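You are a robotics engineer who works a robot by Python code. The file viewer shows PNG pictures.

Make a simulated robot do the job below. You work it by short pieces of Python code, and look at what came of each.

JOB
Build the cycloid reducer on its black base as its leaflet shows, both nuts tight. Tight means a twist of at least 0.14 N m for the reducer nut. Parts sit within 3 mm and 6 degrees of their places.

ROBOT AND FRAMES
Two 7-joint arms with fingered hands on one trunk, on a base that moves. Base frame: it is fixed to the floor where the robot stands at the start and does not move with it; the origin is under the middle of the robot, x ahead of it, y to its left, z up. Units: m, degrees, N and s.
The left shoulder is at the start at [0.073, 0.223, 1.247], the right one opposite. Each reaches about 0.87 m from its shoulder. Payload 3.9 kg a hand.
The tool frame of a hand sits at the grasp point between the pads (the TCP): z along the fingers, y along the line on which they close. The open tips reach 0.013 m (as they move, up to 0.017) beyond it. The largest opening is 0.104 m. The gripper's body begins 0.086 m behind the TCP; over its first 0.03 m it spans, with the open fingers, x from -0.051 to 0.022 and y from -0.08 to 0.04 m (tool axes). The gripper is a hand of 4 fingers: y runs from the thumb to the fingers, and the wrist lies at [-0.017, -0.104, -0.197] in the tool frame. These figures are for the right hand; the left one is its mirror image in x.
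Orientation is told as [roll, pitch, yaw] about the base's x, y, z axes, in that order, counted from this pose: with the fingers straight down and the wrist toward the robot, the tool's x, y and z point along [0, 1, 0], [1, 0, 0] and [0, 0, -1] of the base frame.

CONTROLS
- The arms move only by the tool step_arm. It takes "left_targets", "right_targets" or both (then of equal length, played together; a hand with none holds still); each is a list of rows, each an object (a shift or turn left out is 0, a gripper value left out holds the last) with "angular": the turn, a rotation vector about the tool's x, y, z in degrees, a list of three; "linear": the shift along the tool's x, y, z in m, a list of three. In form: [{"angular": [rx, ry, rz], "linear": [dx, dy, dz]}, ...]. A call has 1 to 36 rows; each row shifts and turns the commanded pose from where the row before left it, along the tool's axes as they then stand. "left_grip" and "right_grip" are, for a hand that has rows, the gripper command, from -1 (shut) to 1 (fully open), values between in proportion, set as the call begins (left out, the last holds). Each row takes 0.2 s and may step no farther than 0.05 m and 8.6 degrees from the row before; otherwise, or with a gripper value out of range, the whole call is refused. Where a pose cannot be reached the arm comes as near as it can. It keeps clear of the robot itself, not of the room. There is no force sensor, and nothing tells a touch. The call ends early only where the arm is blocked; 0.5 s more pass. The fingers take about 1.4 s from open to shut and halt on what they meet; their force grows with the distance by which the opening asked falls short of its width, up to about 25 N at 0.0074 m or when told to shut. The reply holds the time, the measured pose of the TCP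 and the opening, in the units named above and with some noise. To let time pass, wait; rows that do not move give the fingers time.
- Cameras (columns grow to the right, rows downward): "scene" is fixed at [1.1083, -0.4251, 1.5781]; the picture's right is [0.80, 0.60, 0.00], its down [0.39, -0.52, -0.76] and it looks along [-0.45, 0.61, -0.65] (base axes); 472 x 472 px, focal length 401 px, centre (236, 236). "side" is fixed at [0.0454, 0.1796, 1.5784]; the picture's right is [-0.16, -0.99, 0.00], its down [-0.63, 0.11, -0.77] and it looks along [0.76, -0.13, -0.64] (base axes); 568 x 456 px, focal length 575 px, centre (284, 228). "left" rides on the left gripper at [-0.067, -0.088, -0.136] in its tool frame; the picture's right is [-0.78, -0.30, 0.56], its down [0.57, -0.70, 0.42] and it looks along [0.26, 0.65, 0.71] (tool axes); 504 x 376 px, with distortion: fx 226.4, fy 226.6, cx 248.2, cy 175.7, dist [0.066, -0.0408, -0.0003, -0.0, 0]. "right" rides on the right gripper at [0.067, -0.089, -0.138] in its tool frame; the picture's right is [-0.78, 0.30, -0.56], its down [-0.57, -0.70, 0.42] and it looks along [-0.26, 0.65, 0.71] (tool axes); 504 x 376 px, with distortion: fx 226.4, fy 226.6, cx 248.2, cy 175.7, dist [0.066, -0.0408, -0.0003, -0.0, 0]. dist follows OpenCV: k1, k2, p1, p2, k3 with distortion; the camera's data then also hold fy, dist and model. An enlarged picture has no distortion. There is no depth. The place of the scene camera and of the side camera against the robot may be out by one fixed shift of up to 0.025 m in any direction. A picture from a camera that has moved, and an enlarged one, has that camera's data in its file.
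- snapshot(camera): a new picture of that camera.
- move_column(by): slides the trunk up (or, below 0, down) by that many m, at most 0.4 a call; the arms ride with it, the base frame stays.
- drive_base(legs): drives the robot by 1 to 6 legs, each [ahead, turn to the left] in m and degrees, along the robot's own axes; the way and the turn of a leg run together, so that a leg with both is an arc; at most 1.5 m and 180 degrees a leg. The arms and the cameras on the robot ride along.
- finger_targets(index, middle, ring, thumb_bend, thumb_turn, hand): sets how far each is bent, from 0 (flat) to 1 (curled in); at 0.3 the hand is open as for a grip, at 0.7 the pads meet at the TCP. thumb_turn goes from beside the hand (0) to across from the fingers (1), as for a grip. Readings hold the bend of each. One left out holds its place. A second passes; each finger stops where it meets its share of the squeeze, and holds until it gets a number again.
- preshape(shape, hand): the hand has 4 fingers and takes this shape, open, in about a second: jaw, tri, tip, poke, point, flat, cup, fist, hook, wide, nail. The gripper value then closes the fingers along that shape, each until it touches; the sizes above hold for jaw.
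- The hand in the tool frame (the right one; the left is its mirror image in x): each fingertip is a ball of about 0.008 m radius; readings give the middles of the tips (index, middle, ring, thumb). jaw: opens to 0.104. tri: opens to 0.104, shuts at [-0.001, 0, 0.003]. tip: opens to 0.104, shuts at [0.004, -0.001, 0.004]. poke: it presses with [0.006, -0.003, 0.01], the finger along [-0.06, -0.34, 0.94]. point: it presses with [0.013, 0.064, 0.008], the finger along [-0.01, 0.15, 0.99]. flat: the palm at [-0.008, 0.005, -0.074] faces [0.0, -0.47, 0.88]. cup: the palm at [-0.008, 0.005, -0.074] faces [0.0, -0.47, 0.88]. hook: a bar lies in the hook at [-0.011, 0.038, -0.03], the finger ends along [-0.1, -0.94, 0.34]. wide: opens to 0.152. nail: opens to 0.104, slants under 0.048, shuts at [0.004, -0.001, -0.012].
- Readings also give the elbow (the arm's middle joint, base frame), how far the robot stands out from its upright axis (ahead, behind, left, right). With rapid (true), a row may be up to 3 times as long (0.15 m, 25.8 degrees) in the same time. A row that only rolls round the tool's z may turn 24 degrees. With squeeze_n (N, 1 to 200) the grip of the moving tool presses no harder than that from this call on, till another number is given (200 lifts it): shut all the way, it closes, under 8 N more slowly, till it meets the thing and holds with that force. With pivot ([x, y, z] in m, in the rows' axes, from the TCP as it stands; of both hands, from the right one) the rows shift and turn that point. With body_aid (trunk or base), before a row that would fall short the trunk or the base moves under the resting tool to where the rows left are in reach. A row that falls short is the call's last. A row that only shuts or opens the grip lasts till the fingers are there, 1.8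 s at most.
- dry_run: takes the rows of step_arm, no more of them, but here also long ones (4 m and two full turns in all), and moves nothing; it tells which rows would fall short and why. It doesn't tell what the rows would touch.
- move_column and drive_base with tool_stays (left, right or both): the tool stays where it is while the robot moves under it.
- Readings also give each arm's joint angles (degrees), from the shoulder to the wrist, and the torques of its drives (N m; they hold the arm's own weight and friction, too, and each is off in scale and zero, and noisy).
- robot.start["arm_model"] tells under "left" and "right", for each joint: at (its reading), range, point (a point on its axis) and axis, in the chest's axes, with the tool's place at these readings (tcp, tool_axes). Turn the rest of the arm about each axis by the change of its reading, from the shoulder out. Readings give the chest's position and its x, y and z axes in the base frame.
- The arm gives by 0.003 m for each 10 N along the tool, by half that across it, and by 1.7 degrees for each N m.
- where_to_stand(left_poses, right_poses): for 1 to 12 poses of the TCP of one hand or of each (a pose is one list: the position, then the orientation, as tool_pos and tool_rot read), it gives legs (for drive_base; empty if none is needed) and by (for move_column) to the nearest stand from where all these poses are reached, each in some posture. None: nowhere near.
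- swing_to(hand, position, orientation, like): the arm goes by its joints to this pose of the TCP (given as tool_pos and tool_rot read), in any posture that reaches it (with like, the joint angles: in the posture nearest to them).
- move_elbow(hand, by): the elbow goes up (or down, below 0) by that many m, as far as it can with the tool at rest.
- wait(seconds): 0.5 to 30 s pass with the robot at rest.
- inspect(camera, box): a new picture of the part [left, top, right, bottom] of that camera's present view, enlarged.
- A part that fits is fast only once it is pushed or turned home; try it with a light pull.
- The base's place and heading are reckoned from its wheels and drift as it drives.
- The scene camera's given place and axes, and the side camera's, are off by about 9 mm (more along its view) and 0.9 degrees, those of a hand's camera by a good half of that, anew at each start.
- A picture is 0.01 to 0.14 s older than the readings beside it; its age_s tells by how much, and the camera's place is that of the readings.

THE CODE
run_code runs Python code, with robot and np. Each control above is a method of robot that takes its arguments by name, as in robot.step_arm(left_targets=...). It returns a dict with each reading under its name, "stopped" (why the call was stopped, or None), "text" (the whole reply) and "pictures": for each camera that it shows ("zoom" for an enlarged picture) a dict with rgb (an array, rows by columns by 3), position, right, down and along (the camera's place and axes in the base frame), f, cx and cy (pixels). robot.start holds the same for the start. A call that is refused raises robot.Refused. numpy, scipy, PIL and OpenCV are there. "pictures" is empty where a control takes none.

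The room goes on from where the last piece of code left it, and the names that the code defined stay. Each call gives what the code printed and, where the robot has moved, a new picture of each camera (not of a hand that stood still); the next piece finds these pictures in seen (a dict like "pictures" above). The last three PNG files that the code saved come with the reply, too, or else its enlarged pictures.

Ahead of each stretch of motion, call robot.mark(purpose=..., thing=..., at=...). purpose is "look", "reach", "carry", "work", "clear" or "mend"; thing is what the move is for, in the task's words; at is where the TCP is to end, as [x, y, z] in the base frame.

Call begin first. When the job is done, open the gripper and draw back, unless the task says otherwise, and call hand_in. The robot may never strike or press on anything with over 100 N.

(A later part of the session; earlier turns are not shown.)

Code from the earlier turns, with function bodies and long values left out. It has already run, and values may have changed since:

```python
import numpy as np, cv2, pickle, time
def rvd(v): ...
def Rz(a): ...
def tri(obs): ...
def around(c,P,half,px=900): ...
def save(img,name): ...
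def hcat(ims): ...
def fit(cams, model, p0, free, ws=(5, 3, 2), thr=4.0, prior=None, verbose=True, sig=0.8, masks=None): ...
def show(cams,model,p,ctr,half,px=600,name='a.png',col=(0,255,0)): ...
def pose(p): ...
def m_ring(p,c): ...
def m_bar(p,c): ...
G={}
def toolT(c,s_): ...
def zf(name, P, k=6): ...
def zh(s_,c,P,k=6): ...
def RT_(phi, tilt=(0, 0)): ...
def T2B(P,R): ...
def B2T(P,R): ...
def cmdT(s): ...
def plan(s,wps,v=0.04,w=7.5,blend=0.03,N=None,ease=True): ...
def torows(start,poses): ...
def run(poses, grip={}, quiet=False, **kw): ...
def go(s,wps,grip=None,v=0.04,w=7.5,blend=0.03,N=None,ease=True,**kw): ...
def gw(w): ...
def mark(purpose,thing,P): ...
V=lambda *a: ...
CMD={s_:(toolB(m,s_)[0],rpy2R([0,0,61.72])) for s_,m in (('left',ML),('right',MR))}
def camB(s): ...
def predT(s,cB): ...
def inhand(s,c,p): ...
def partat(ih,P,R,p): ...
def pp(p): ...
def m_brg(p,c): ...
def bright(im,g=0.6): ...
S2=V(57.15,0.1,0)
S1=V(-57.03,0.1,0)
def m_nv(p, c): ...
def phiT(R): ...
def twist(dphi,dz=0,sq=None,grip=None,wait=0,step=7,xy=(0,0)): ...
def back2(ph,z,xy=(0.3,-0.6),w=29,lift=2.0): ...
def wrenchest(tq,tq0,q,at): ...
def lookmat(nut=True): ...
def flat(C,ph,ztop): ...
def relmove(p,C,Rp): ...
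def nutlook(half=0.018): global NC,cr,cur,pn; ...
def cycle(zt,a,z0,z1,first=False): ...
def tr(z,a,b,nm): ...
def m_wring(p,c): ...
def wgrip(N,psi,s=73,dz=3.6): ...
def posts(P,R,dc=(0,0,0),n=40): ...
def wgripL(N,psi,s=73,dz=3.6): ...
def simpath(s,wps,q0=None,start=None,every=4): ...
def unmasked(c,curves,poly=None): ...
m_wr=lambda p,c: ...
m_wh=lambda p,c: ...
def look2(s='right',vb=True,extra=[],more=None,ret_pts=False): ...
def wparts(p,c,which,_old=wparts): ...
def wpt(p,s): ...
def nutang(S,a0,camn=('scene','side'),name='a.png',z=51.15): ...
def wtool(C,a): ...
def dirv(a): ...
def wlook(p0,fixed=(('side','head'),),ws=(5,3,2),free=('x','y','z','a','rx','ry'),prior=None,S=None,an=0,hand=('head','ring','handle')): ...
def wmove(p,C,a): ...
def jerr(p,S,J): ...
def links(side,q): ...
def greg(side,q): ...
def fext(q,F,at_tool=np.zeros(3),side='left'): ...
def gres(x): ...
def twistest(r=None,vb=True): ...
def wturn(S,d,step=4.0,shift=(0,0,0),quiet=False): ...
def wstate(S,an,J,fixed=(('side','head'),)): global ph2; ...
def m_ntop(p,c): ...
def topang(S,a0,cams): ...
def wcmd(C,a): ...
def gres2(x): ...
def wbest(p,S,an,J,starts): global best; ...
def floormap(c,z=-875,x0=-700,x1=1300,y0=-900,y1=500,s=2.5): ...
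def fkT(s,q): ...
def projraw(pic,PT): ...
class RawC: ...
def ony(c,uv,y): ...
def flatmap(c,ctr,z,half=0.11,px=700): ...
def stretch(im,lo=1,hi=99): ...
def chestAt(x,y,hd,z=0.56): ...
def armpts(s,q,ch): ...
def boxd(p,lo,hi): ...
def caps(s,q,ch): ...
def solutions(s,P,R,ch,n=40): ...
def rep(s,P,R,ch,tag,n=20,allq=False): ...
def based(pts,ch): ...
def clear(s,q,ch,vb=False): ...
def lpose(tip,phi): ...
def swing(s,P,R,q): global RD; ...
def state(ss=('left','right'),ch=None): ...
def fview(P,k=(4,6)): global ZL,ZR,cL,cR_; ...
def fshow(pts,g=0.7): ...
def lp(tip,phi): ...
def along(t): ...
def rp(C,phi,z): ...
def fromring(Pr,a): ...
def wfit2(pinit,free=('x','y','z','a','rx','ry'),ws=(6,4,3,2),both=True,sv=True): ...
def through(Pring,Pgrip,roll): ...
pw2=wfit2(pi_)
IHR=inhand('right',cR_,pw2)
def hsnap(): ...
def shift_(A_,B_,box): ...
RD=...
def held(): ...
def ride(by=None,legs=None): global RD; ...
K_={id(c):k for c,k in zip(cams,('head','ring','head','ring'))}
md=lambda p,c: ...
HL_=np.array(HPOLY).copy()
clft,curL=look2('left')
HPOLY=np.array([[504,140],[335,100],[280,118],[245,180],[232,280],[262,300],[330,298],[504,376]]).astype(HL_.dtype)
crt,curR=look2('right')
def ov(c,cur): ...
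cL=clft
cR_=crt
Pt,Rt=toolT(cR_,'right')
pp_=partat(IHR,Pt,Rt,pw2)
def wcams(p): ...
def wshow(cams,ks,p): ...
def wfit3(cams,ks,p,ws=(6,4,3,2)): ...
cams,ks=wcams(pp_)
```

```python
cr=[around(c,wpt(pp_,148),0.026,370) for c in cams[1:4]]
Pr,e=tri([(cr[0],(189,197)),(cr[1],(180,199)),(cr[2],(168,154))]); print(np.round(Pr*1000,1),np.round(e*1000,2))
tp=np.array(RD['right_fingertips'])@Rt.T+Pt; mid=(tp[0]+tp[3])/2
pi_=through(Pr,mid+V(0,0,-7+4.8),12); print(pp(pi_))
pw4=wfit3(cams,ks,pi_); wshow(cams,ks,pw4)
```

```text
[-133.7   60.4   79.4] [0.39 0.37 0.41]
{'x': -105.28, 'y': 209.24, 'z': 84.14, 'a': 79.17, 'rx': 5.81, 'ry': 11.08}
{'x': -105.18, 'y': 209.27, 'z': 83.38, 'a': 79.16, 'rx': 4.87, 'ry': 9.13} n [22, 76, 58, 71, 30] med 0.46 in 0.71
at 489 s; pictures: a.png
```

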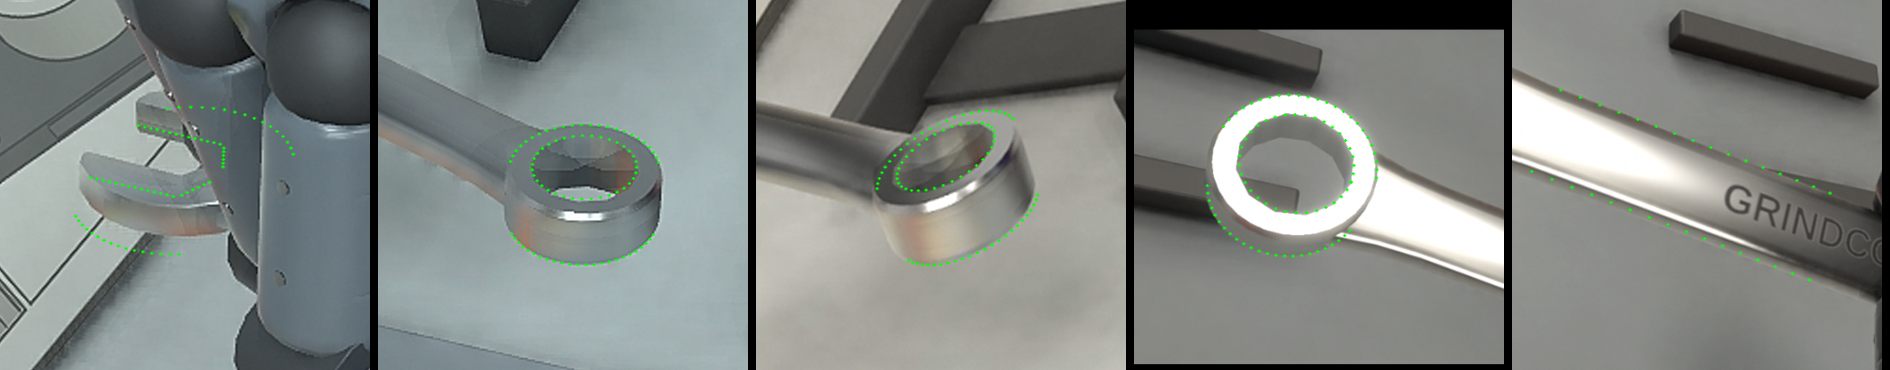

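```python
best_=[]
for dz,dx in ((4.5,0),(2.5,2),(0,4.5)):
    Cw=pose(pw4)[0]+V(dx,0,dz); Rg=wpt(pw4,151.56)
    q=through(Rg+pose(pw4)[1][:,2]*0.0048,(Cw+Rg)/2+V(0,0,4.8),10); q['a']-=1.0
    q2=dict(q); v=wpt(q2,151.56)-Rg; q2.update(x=q2['x']-v[0]*1000,y=q2['y']-v[1]*1000,z=q2['z']-v[2]*1000)
    best_.append(wfit3(cams,ks,q2,ws=(4,3,2)))
pw5=best_[1]; wshow(cams,ks,pw5)
```

```text
{'x': -107.11, 'y': 209.41, 'z': 87.44, 'a': 80.06, 'rx': 6.45, 'ry': 10.02} n [27, 76, 56, 74, 15] med 0.41 in 0.7
{'x': -105.57, 'y': 209.17, 'z': 86.44, 'a': 79.44, 'rx': 6.22, 'ry': 10.21} n [23, 75, 51, 73, 18] med 0.49 in 0.66
{'x': -103.95, 'y': 208.97, 'z': 84.71, 'a': 78.75, 'rx': 5.63, 'ry': 9.96} n [28, 75, 52, 72, 27] med 0.46 in 0.69
at 489 s; pictures: a.png
```

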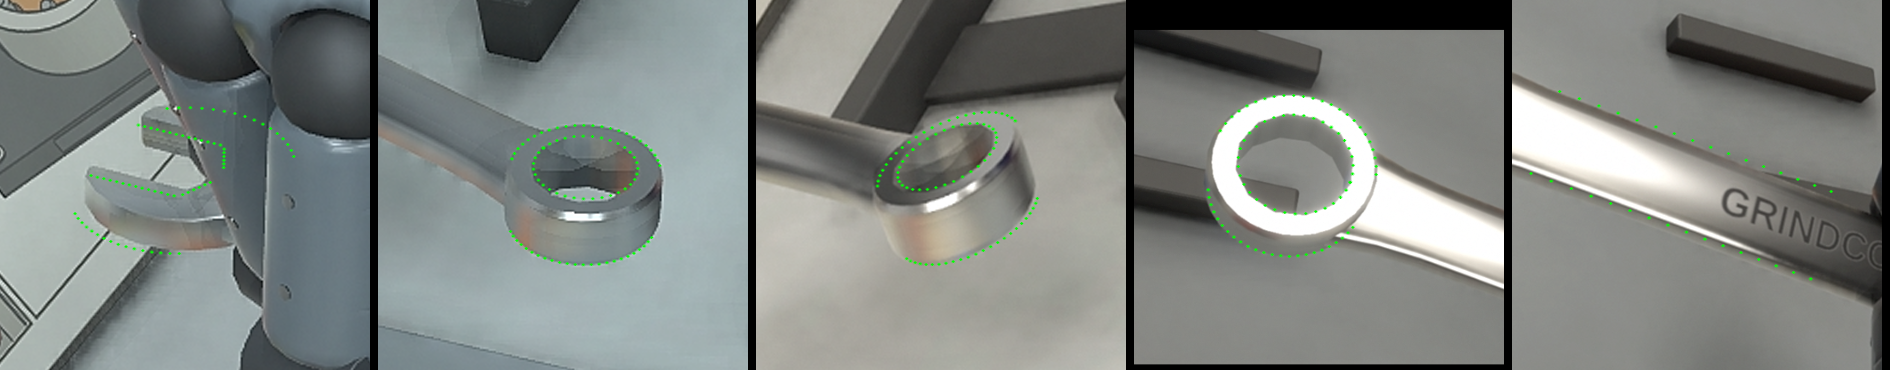

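```python
pw5=dict(best_[2],z=85.2,rx=5.8); IHR=inhand('right',cR_,pw5)
def rmove(p,C,a,roll=0.0):
    C0,Rp0=pose(p); Q=rvd(dirv(a)*roll)@Rz(a)@Rp0.T; P,R=cmdT('right')
    Pt,Rt=toolT(cR_,'right'); E=R@Rt.T      # seen -> commanded frame
    Pn=np.asarray(C)+Q@(Pt-C0); return P+E@(Pn-Pt),E@Q@Rt
AW=86.5; WC=V(-13,249.5,0)
wr=[rmove(pw5,V(-24,246,52),85.5,4),rmove(pw5,WC+V(0,0,10),AW,2)]
pr=plan('right',wr,v=0.018,w=2.5,blend=0.02)
print(np.round([B2T(*q)[0]*1000 for q in pr],1)); print(np.round(wr[-1][1][:,2],3),phiT(wr[-1][1]))
t2=robot.dry_run(right_targets=torows(CMD['right'],pr))['text']; print(len(pr),t2[:200])
if t2.startswith('every row'):
    mark('carry','wrench back to its rest',wr[-1][0])
    r=run({'right':pr},quiet=True); held(); state(('right',))
    cR_,curR=look2('right'); Pt,Rt=toolT(cR_,'right'); pp_=partat(IHR,Pt,Rt,pw5); print(pp(pp_))
    cams,ks=wcams(pp_); wshow(cams,ks,pp_)
```

```text
[[-121.7  142.7   73. ]
 [-109.2  147.8   69.1]
 [ -93.7  154.1   64.1]
 [ -78.1  160.4   59.2]
 [ -62.5  166.8   54.3]
 [ -47.6  172.8   48.1]
 [ -36.8  176.8   36.3]
 [ -30.9  178.6   19.9]
 [ -27.6  179.5    9.1]
 [ -26.3  179.9    4.9]]
[ 0.092 -0.07  -0.993] 164.12299978122604
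10 every row is in reach
right fingertips at the last pose, as now bent (base frame): [[0.805, 0.295, 0.893], [0.822, 0.307, 0.938], [0.835, 0.321, 0.945], [0.827, 0.285, 0.897]]
width 0.0038 [[0.8, 0.9, 1.2], [0.0, 0.0, 0.0]] ring [-3.6   8.36] letters [-2.46  2.78]
right [69, 18, -89, 58, 102, -38, -33] [('ha', 54), ('wr', 124), ('fo', 181), ('el', 287)] elbow [ 246  -69 1257] wrist [  61  180 1088]
[('A4', 0.57), ('B4', 0.86)] [2.8 0.4] inl 134 216 
 seen-cmd [ 9.08 -1.71  2.75] [-0.36 -0.2  -0.82] seen [-17.23 178.18   7.65]
{'x': -11.27, 'y': 247.13, 'z': 14.06, 'a': 86.42, 'rx': -0.14, 'ry': 1.27}
at 492 s; pictures: scene, right, side, a.png
```

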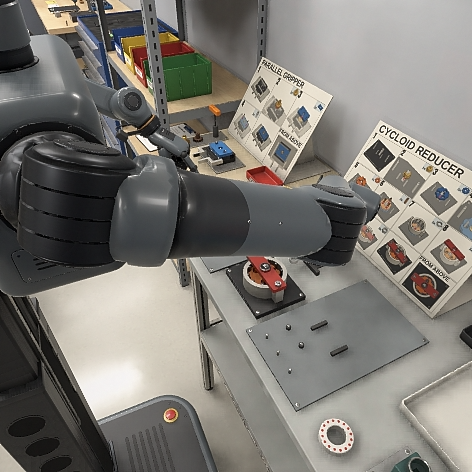

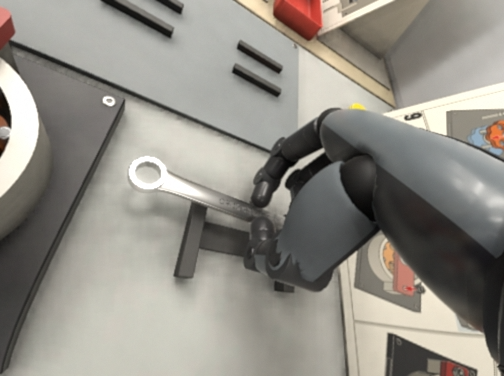

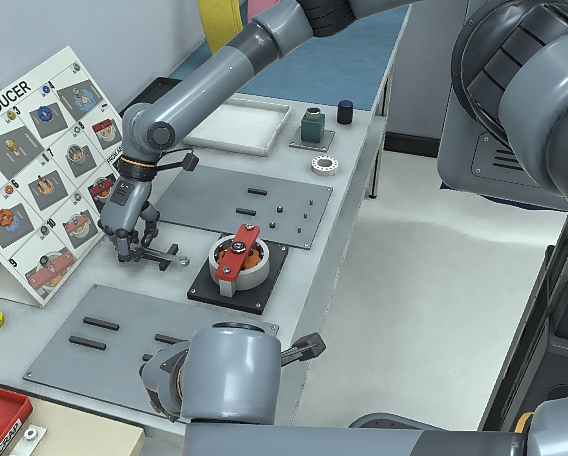

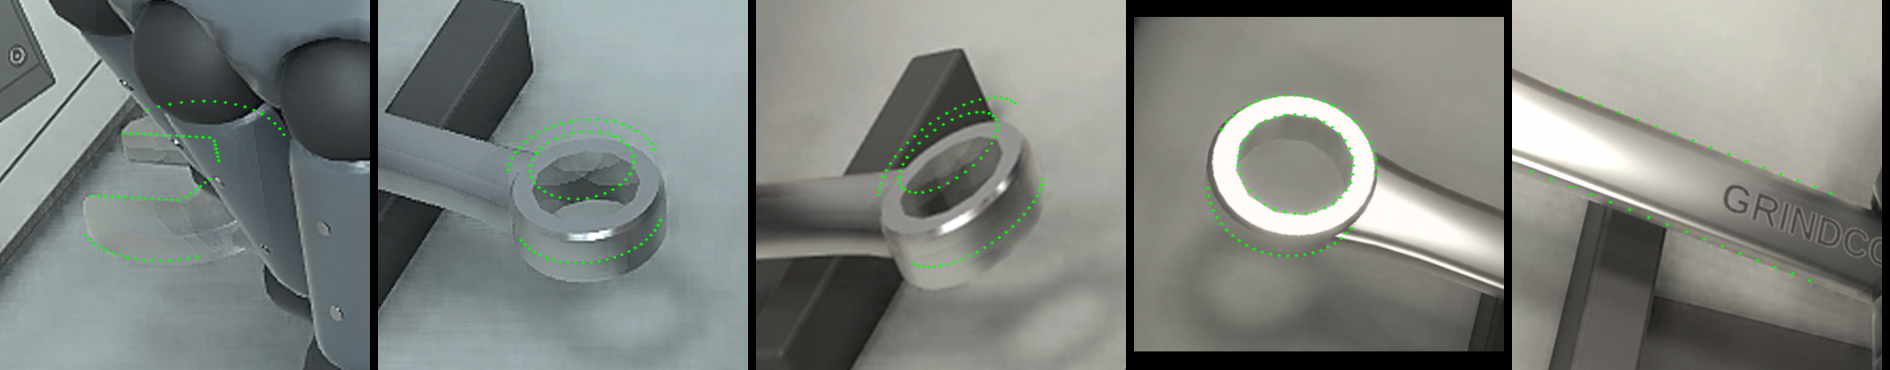

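```python
cr=[around(c,wpt(pp_,148),0.026,370) for c in cams[1:3]]
Pr,e=tri([(cr[0],(588-378,184)),(cr[1],(957-756,176))]); print(np.round(Pr*1000,1),np.round(e*1000,2))
cams2=[zf('side',wpt(pp_,3),6),zf('side',wpt(pp_,148),6),zh('left',cL,wpt(pp_,148),7),zh('left',cL,wpt(pp_,108),7),zf('side',wpt(pp_,108),6)]; ks2=('head','ring','ring','handle','handle')
Cw=pose(pp_)[0]+V(0,0,-0.5); Rg=Pr+V(0,0,-4.8)
q=through(Pr,(Cw+Rg)/2+V(0,0,4.8),1); q['a']-=1.0; v=wpt(q,151.56)-Rg; q.update(x=q['x']-v[0]*1000,y=q['y']-v[1]*1000,z=q['z']-v[2]*1000); print(pp(q))
pw6=wfit3(cams2,ks2,q,ws=(4,3,2)); wshow(cams2,ks2,pw6)
for s_ in (0,34,73,114,151.56): print(s_,np.round(wpt(pw6,s_)*1000,1))
```

```text
[-21.5  95.1  16.6] [0.22 0.22]
{'x': -11.32, 'y': 246.27, 'z': 13.51, 'a': 86.14, 'rx': 0.7, 'ry': 0.97}
{'x': -10.0, 'y': 246.12, 'z': 12.54, 'a': 85.32, 'rx': 0.08, 'ry': 0.83} n [41, 78, 65, 29, 27] med 0.54 in 0.67
0 [-10.  246.1  12.5]
34 [-12.8 212.2  12.5]
73 [-16.  173.4  12.5]
114 [-19.3 132.5  12.5]
151.56 [-22.4  95.1  12.5]
at 492 s; pictures: a.png
```

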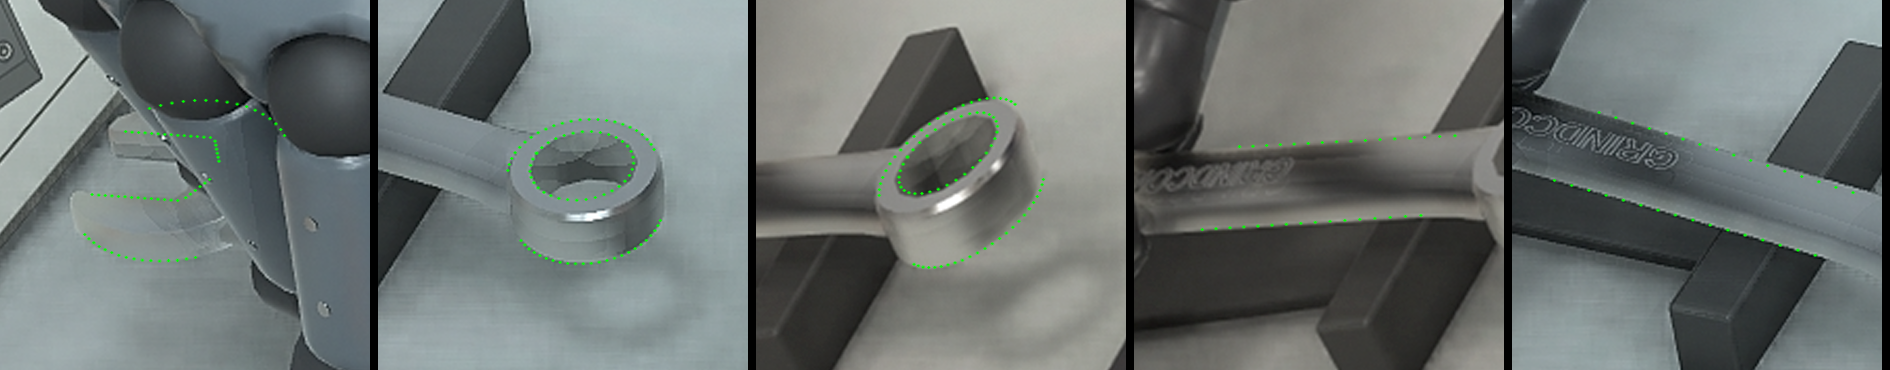

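```python
PRc,RRc=cmdT('right'); P1=PRc+V(-1.0,3.0,-11.5)
mark('carry','wrench back to its rest',P1)
r=go('right',[(P1,RRc)],v=0.004,quiet=True); held()
q=dict(pw6,x=pw6['x']-1,y=pw6['y']+3,z=1.3)
cams2=[zf('side',wpt(q,3),6),zf('side',wpt(q,148),6),zh('left',cL,wpt(q,148),7),zh('left',cL,wpt(q,108),7),zf('side',wpt(q,108),6)]
pw7=wfit3(cams2,ks2,q,ws=(6,4,3,2)); wshow(cams2,ks2,pw7)
for s_ in (0,34,73,114,151.56): print(s_,np.round(wpt(pw7,s_)*1000,1))
```

```text
width 0.0038 [[0.8, 0.9, 1.2], [0.0, 0.0, 0.0]] ring [-3.34  7.97] letters [-2.23  2.61]
{'x': -10.94, 'y': 250.21, 'z': 0.99, 'a': 85.53, 'rx': 0.09, 'ry': 0.34} n [48, 78, 49, 24, 29] med 0.49 in 0.71
0 [-10.9 250.2   1. ]
34 [-13.6 216.3   1. ]
73 [-16.6 177.4   0.9]
114 [-19.8 136.6   0.9]
151.56 [-22.7  99.1   0.8]
at 493 s; pictures: scene, right, side, a.png
```

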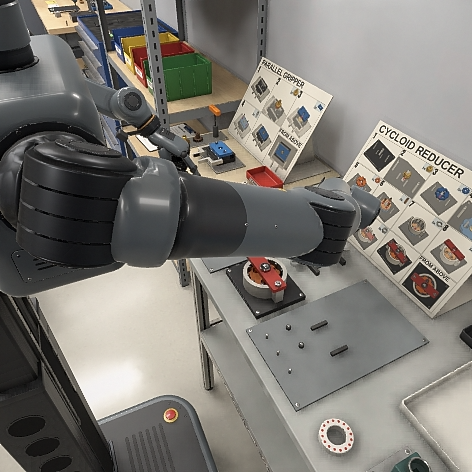

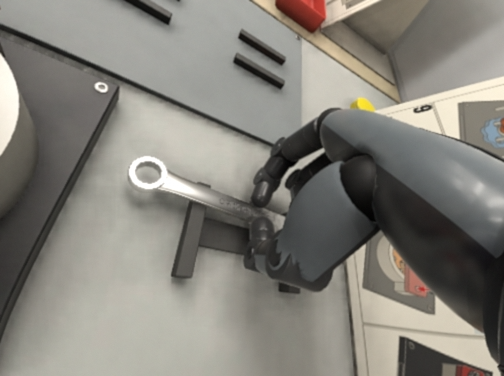

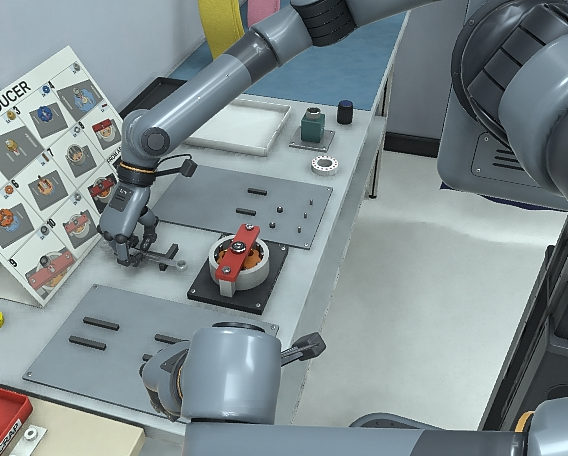

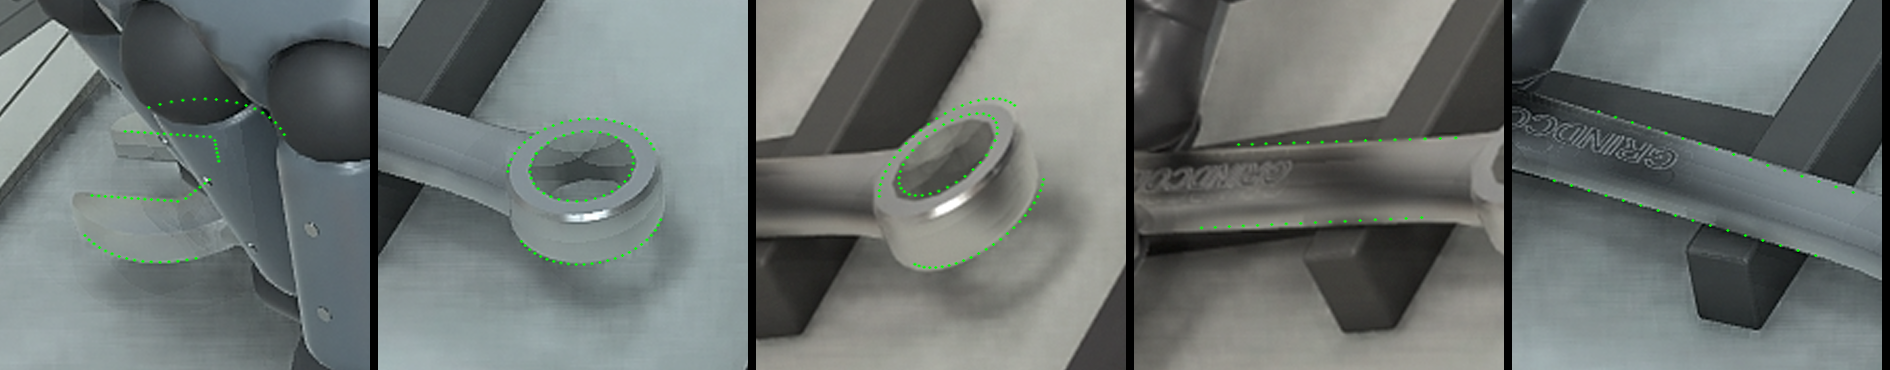

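```python
PRc,RRc=cmdT('right')
mark('clear','wrench',PRc+V(0,0,35))
r=robot.step_arm(right_targets=[dict(linear=[0,0,0],angular=[0,0,0])],right_grip=float(gw(32))); RD=r; print(r['right_width'],r['right_fingertips'])
if r['right_width']>0.025:
    r=run({'right':[T2B(PRc+V(0,0,z),RRc) for z in (4,12,24,35)]},quiet=True)
cams2=[zf('side',wpt(pw7,3),6),zf('side',wpt(pw7,148),6),zh('left',cL,wpt(pw7,148),7),zh('left',cL,wpt(pw7,108),7),zf('side',wpt(pw7,108),6)]
pw8=wfit3(cams2,ks2,pw7,ws=(6,4,3,2)); wshow(cams2,ks2,pw8)
```

```text
0.0314 [[0.0084, 0.0226, -0.0113], [-0.0106, -0.0042, -0.0455], [-0.0304, -0.0065, -0.0541], [0.0008, -0.0249, -0.013]]
{'x': -12.21, 'y': 250.83, 'z': 0.32, 'a': 86.37, 'rx': -0.12, 'ry': -2.78} n [50, 79, 37, 15, 27] med 0.45 in 0.71
at 496 s; pictures: scene, right, side, a.png
```

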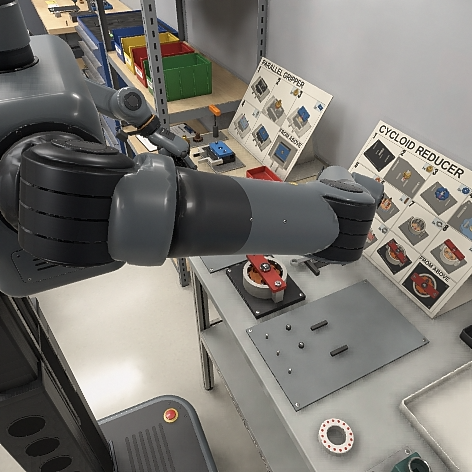

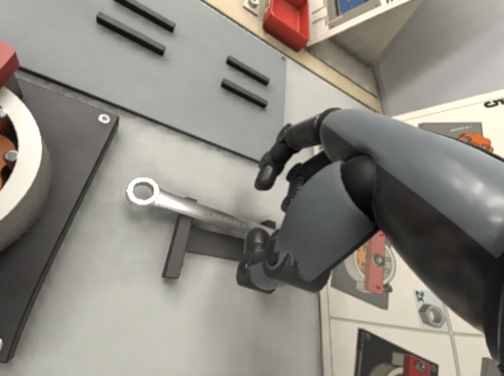

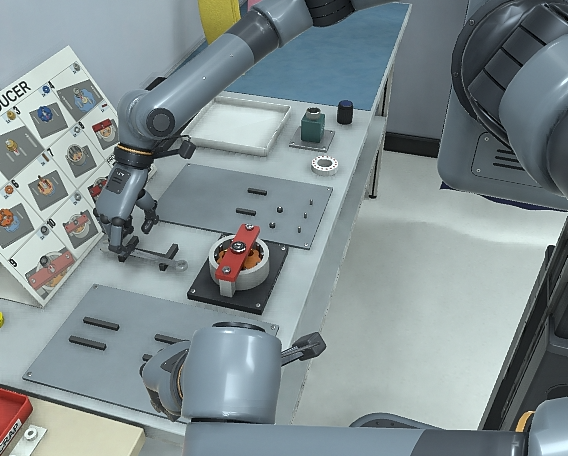

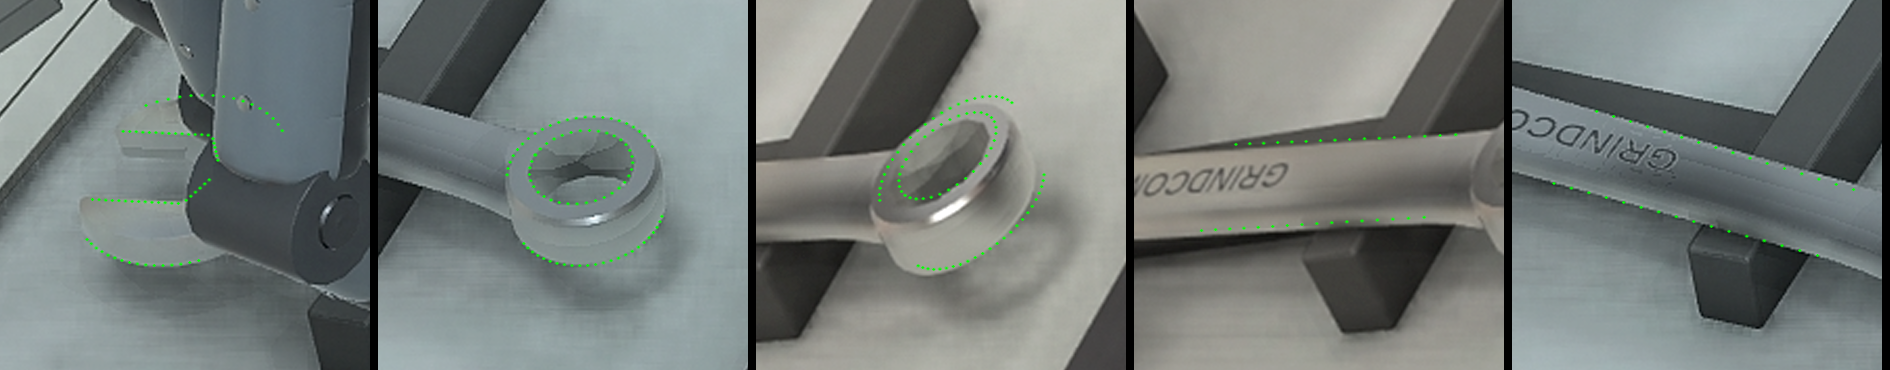

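```python
PRc,RRc=cmdT('right')
wr=[(PRc+V(25,-15,85),RT_(160)),(V(215,-20,135),RT_(145))]
pr=plan('right',wr,v=0.04,w=5,blend=0.04)
t2=robot.dry_run(right_targets=torows(CMD['right'],pr))['text']; print(len(pr),t2[:120]); print(np.round([B2T(*q)[0]*1000 for q in pr]))
if t2.startswith('every row'):
    mark('clear','wrench',wr[-1][0])
    r=run({'right':pr},{'right':1.0},quiet=True)
    mark('clear','left hand',cmdT('left')[0])
    r=robot.preshape(shape='jaw',hand='left'); RD=r
    state(); print(r['left_width'],r['right_width'])
```

```text
12 every row is in reach
right fingertips at the last pose, as now bent (base frame): [[0.926, 0.025, 1.022], [0.957, 0.011
[[-23. 180.  42.]
 [-15. 176.  70.]
 [ -1. 165. 101.]
 [ 25. 144. 116.]
 [ 52. 121. 119.]
 [ 80.  97. 122.]
 [107.  73. 124.]
 [135.  49. 127.]
 [163.  25. 130.]
 [190.   1. 133.]
 [208. -14. 134.]
 [215. -20. 135.]]
left [-62, 76, 21, 118, -75, 27, 130] [('ha', 167), ('wr', 235), ('fo', 293), ('el', 453)] elbow [-485 -460 1351] wrist [-422 -165 1189]
right [64, 97, -102, 140, 55, -18, 14] [('ha', 186), ('wr', 248), ('fo', 302), ('el', 422)] elbow [ 510 -281 1407] wrist [ 312  -68 1209]
0.0937 0.102
at 500 s; pictures: scene, right, left, side
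```

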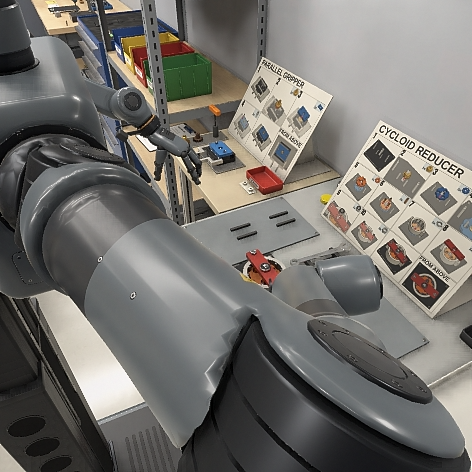

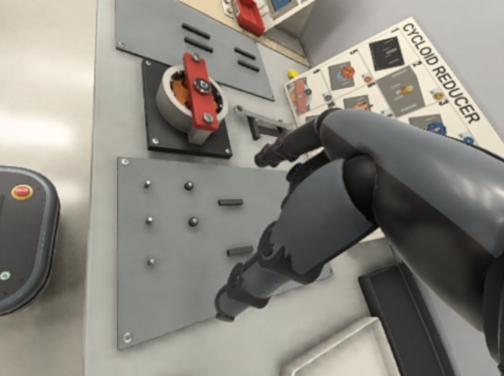

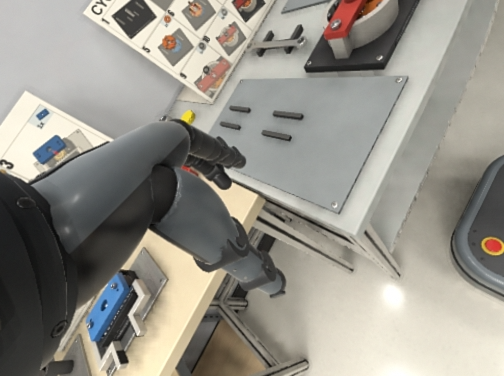

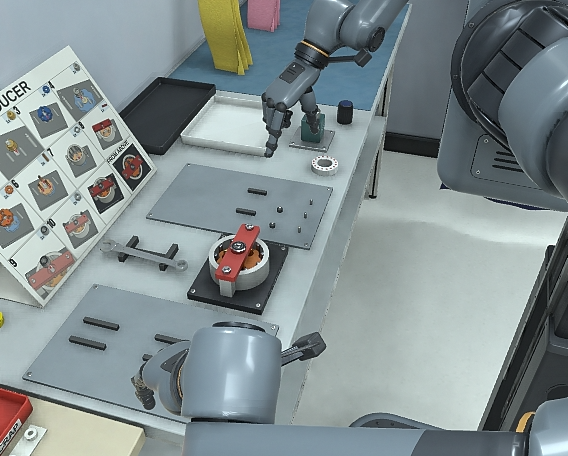

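```python
cR_,curR=look2('right')
ims=[]
for S,a0 in ((S1,-8.1),(S2,-16.8)):
    cams=[zf('side',S+V(0,0,49),6),zh('right',cR_,S+V(0,0,49),8)]
    out=[fit(cams[:1],m_nv,dict(G['nut1'],x=S[0]*1000,y=S[1]*1000,z=51.15,a=a0+da,rx=0,ry=0),['a','z'],ws=(3,2),thr=2.5,verbose=False,prior={'z':0.3}) for da in (-5,-2,0,2,5)]
    print([(round(q['a'],1),round(q['z'],2)) for q in out]); q=sorted(out,key=lambda q:q['a'])[2]
    ims.append(bright(show(cams[:1],m_nv,q,S+V(0,0,49),0.013,400,None)))
cs_=[zf('side',V(0,0,40),6),zh('right',cR_,V(0,0,40),4)]
for nm,m in (('barP',m_bar),('brg',m_brg),('ringP',m_ring)):
    q=fit(cs_,m,G[nm],['x','y','z'],ws=(3,2),thr=3,verbose=False); print(nm,'before',{k:round(float(G[nm][k]),2) for k in 'xyz'},'now',{k:round(float(q[k]),2) for k in 'xyz'})
save(hcat(ims),'a.png')
save(hcat([bright(cv2.resize(c.img,None,fx=1.7,fy=1.7),0.85) for c in (zf('side',V(0,60,25),3),cs_[1])]),'b.png')
now=robot.snapshot(camera='side')['pictures']['side']['rgb']
save(hcat([cv2.resize(i,None,fx=1.6,fy=1.6) for i in (robot.start['pictures']['side']['rgb'],now)]),'c.png')
```

```text
[('A2', 0.65), ('A3', 0.71), ('A4', 0.89), ('C1', 0.78), ('C2', 0.66), ('B1', 0.65), ('B2', 0.68), ('B3', 0.71)] [0.7 1.6 0.2 1.9 3.6 1.  0.8 0.8] inl 403 637 
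 seen-cmd [ 5.82 -6.1   0.87] [ 0.04  0.16 -0.79] seen [220.82 -26.1  135.87]
[(np.float64(-7.0), np.float64(51.14)), (np.float64(-7.0), np.float64(51.14)), (np.float64(-7.0), np.float64(51.1)), (np.float64(-7.1), np.float64(51.12)), (np.float64(-7.1), np.float64(51.11))]
[(np.float64(-18.9), np.float64(51.26)), (np.float64(-18.5), np.float64(51.35)), (np.float64(-18.3), np.float64(51.35)), (np.float64(-14.5), np.float64(51.28)), (np.float64(-14.5), np.float64(51.29))]
barP before {'x': -0.15, 'y': -0.32, 'z': 44.93} now {'x': -0.09, 'y': 0.34, 'z': 44.9}
brg before {'x': 260.22, 'y': -34.0, 'z': 3.98} now {'x': 260.22, 'y': -34.0, 'z': 3.98}
ringP before {'x': 0.03, 'y': -0.12, 'z': 34.93} now {'x': -0.07, 'y': -0.07, 'z': 35.02}
at 508 s; pictures: a.png, b.png, c.png
```

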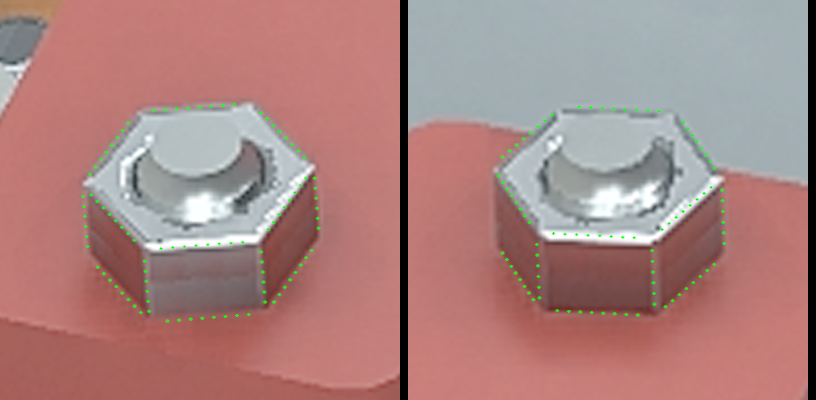

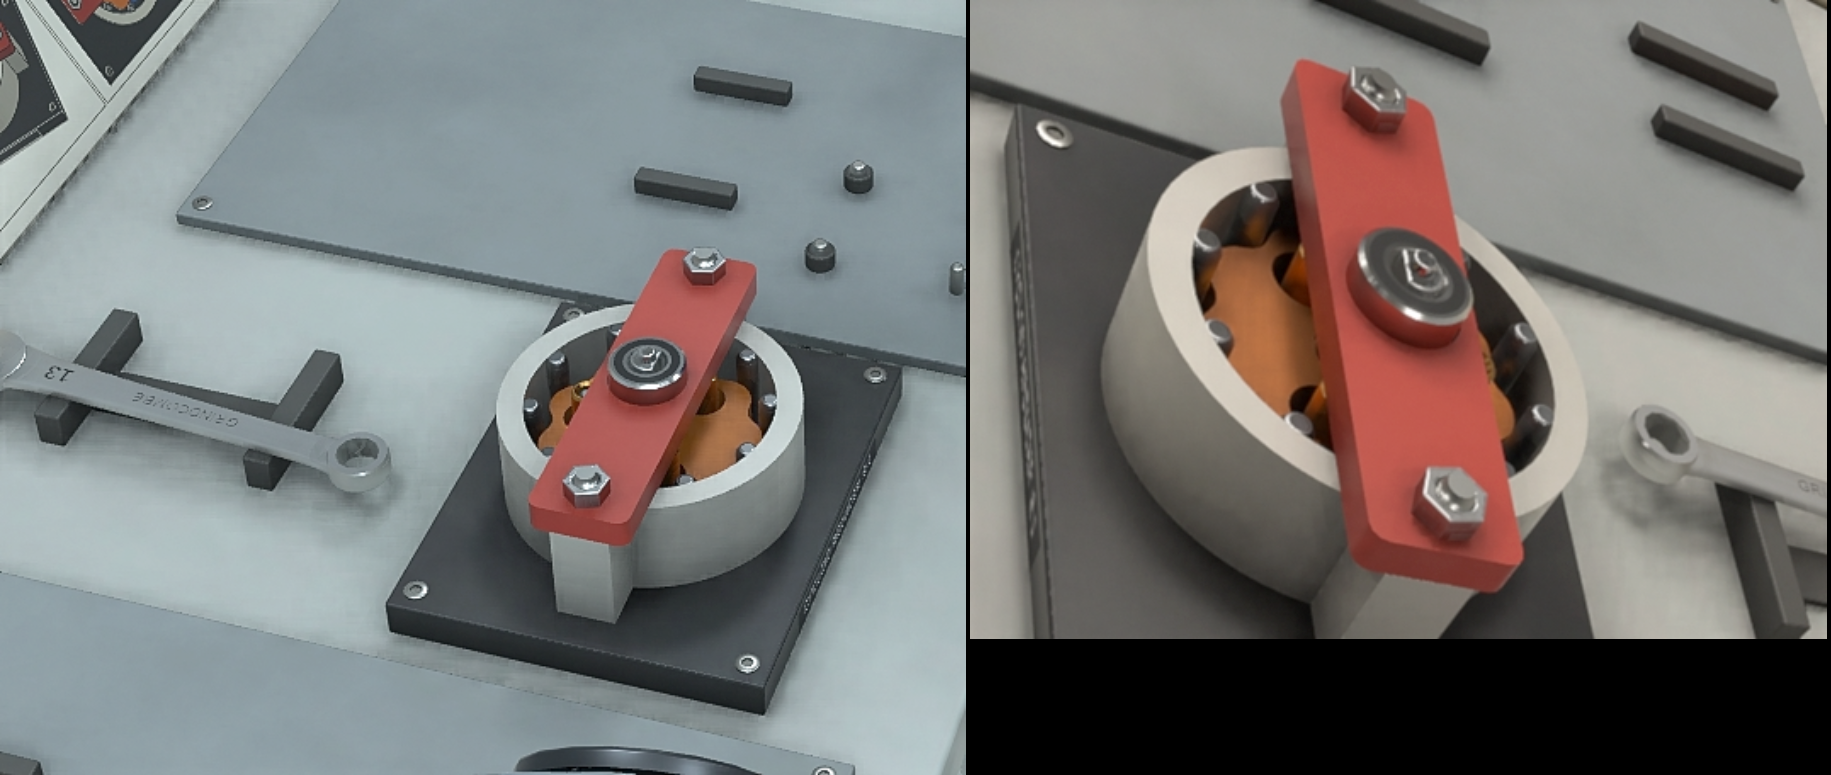

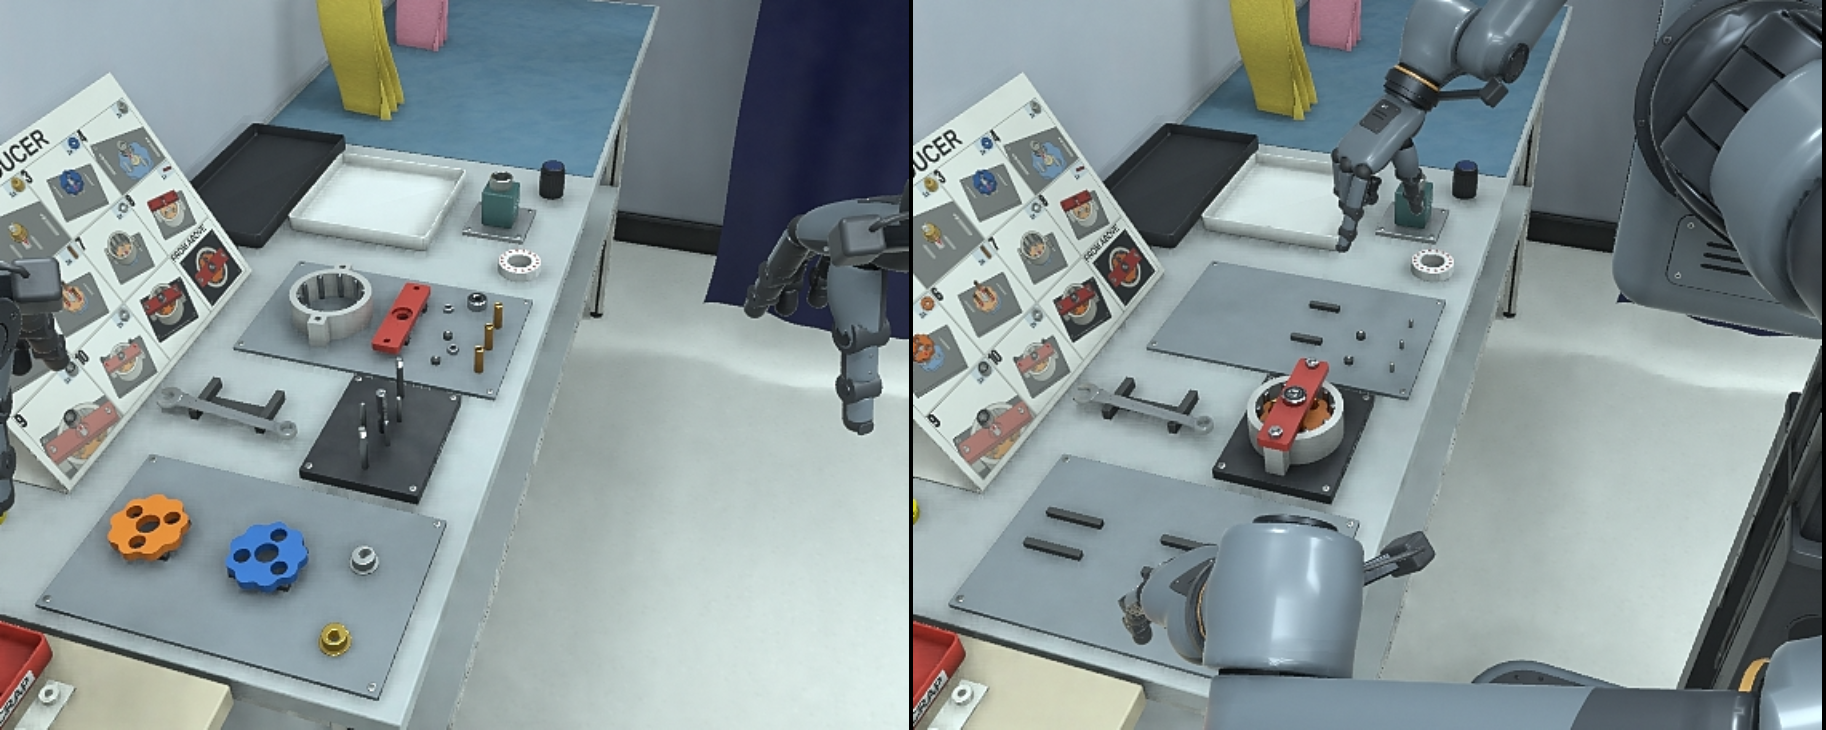

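```python
q=fit(cs_,m_brg,dict(G['brg'],x=0,y=0,z=52.86),['x','y','z'],ws=(3,2),thr=3); 
ims=[bright(show([c],m_brg,q,V(0,0,50),0.022,400,None)) for c in cs_]
cams=[zf('side',S2+V(0,0,49),6),zh('right',cR_,S2+V(0,0,49),8)]
for c in cams:
    out=[fit([c],m_nv,dict(G['nut1'],x=S2[0]*1000,y=S2[1]*1000,z=51.15,a=-16.5+da,rx=0,ry=0),['x','y','a'],ws=(5,3,2),thr=2.5,verbose=False,prior={'x':0.5,'y':0.5}) for da in (-6,-3,0,3,6)]
    print([round(float(o['a']),1) for o in out]); o=sorted(out,key=lambda o:o['a'])[2]
    ims.append(bright(show([c],m_nv,o,S2+V(0,0,49),0.013,400,None)))
save(hcat(ims),'a.png')
```

```text
{'x': -0.15, 'y': 0.04, 'z': 52.99} n [107, 85] med 0.17 in 0.79
[-20.3, -20.4, -20.0, -15.5, -15.5]
[-16.4, -16.4, -16.5, -16.4, -16.4]
at 511 s; pictures: a.png
```

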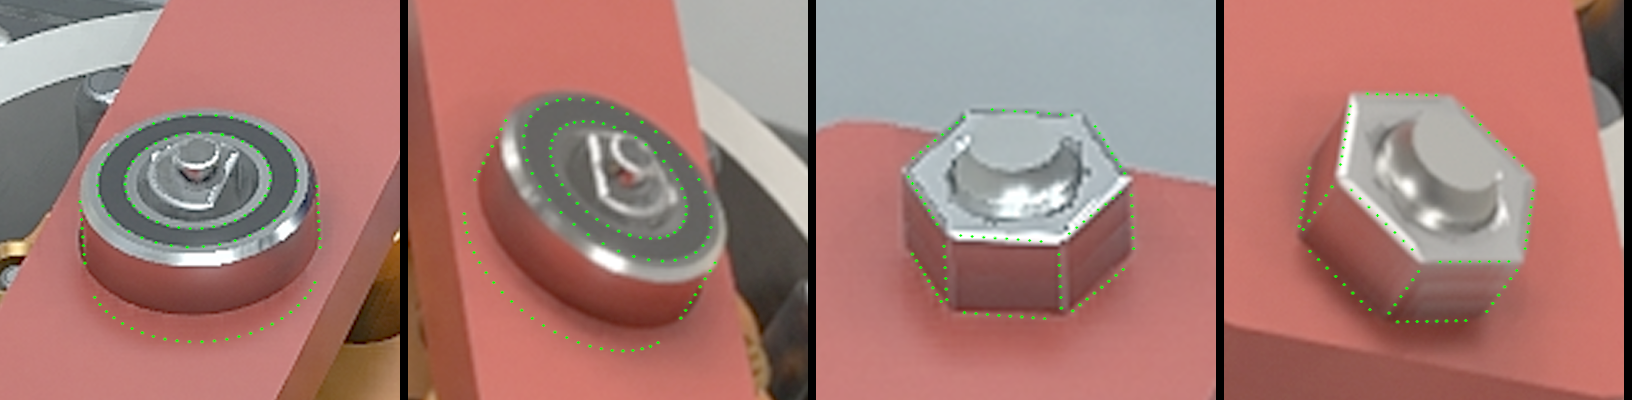

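Request:
hand_in()

```text
Handed in.
```

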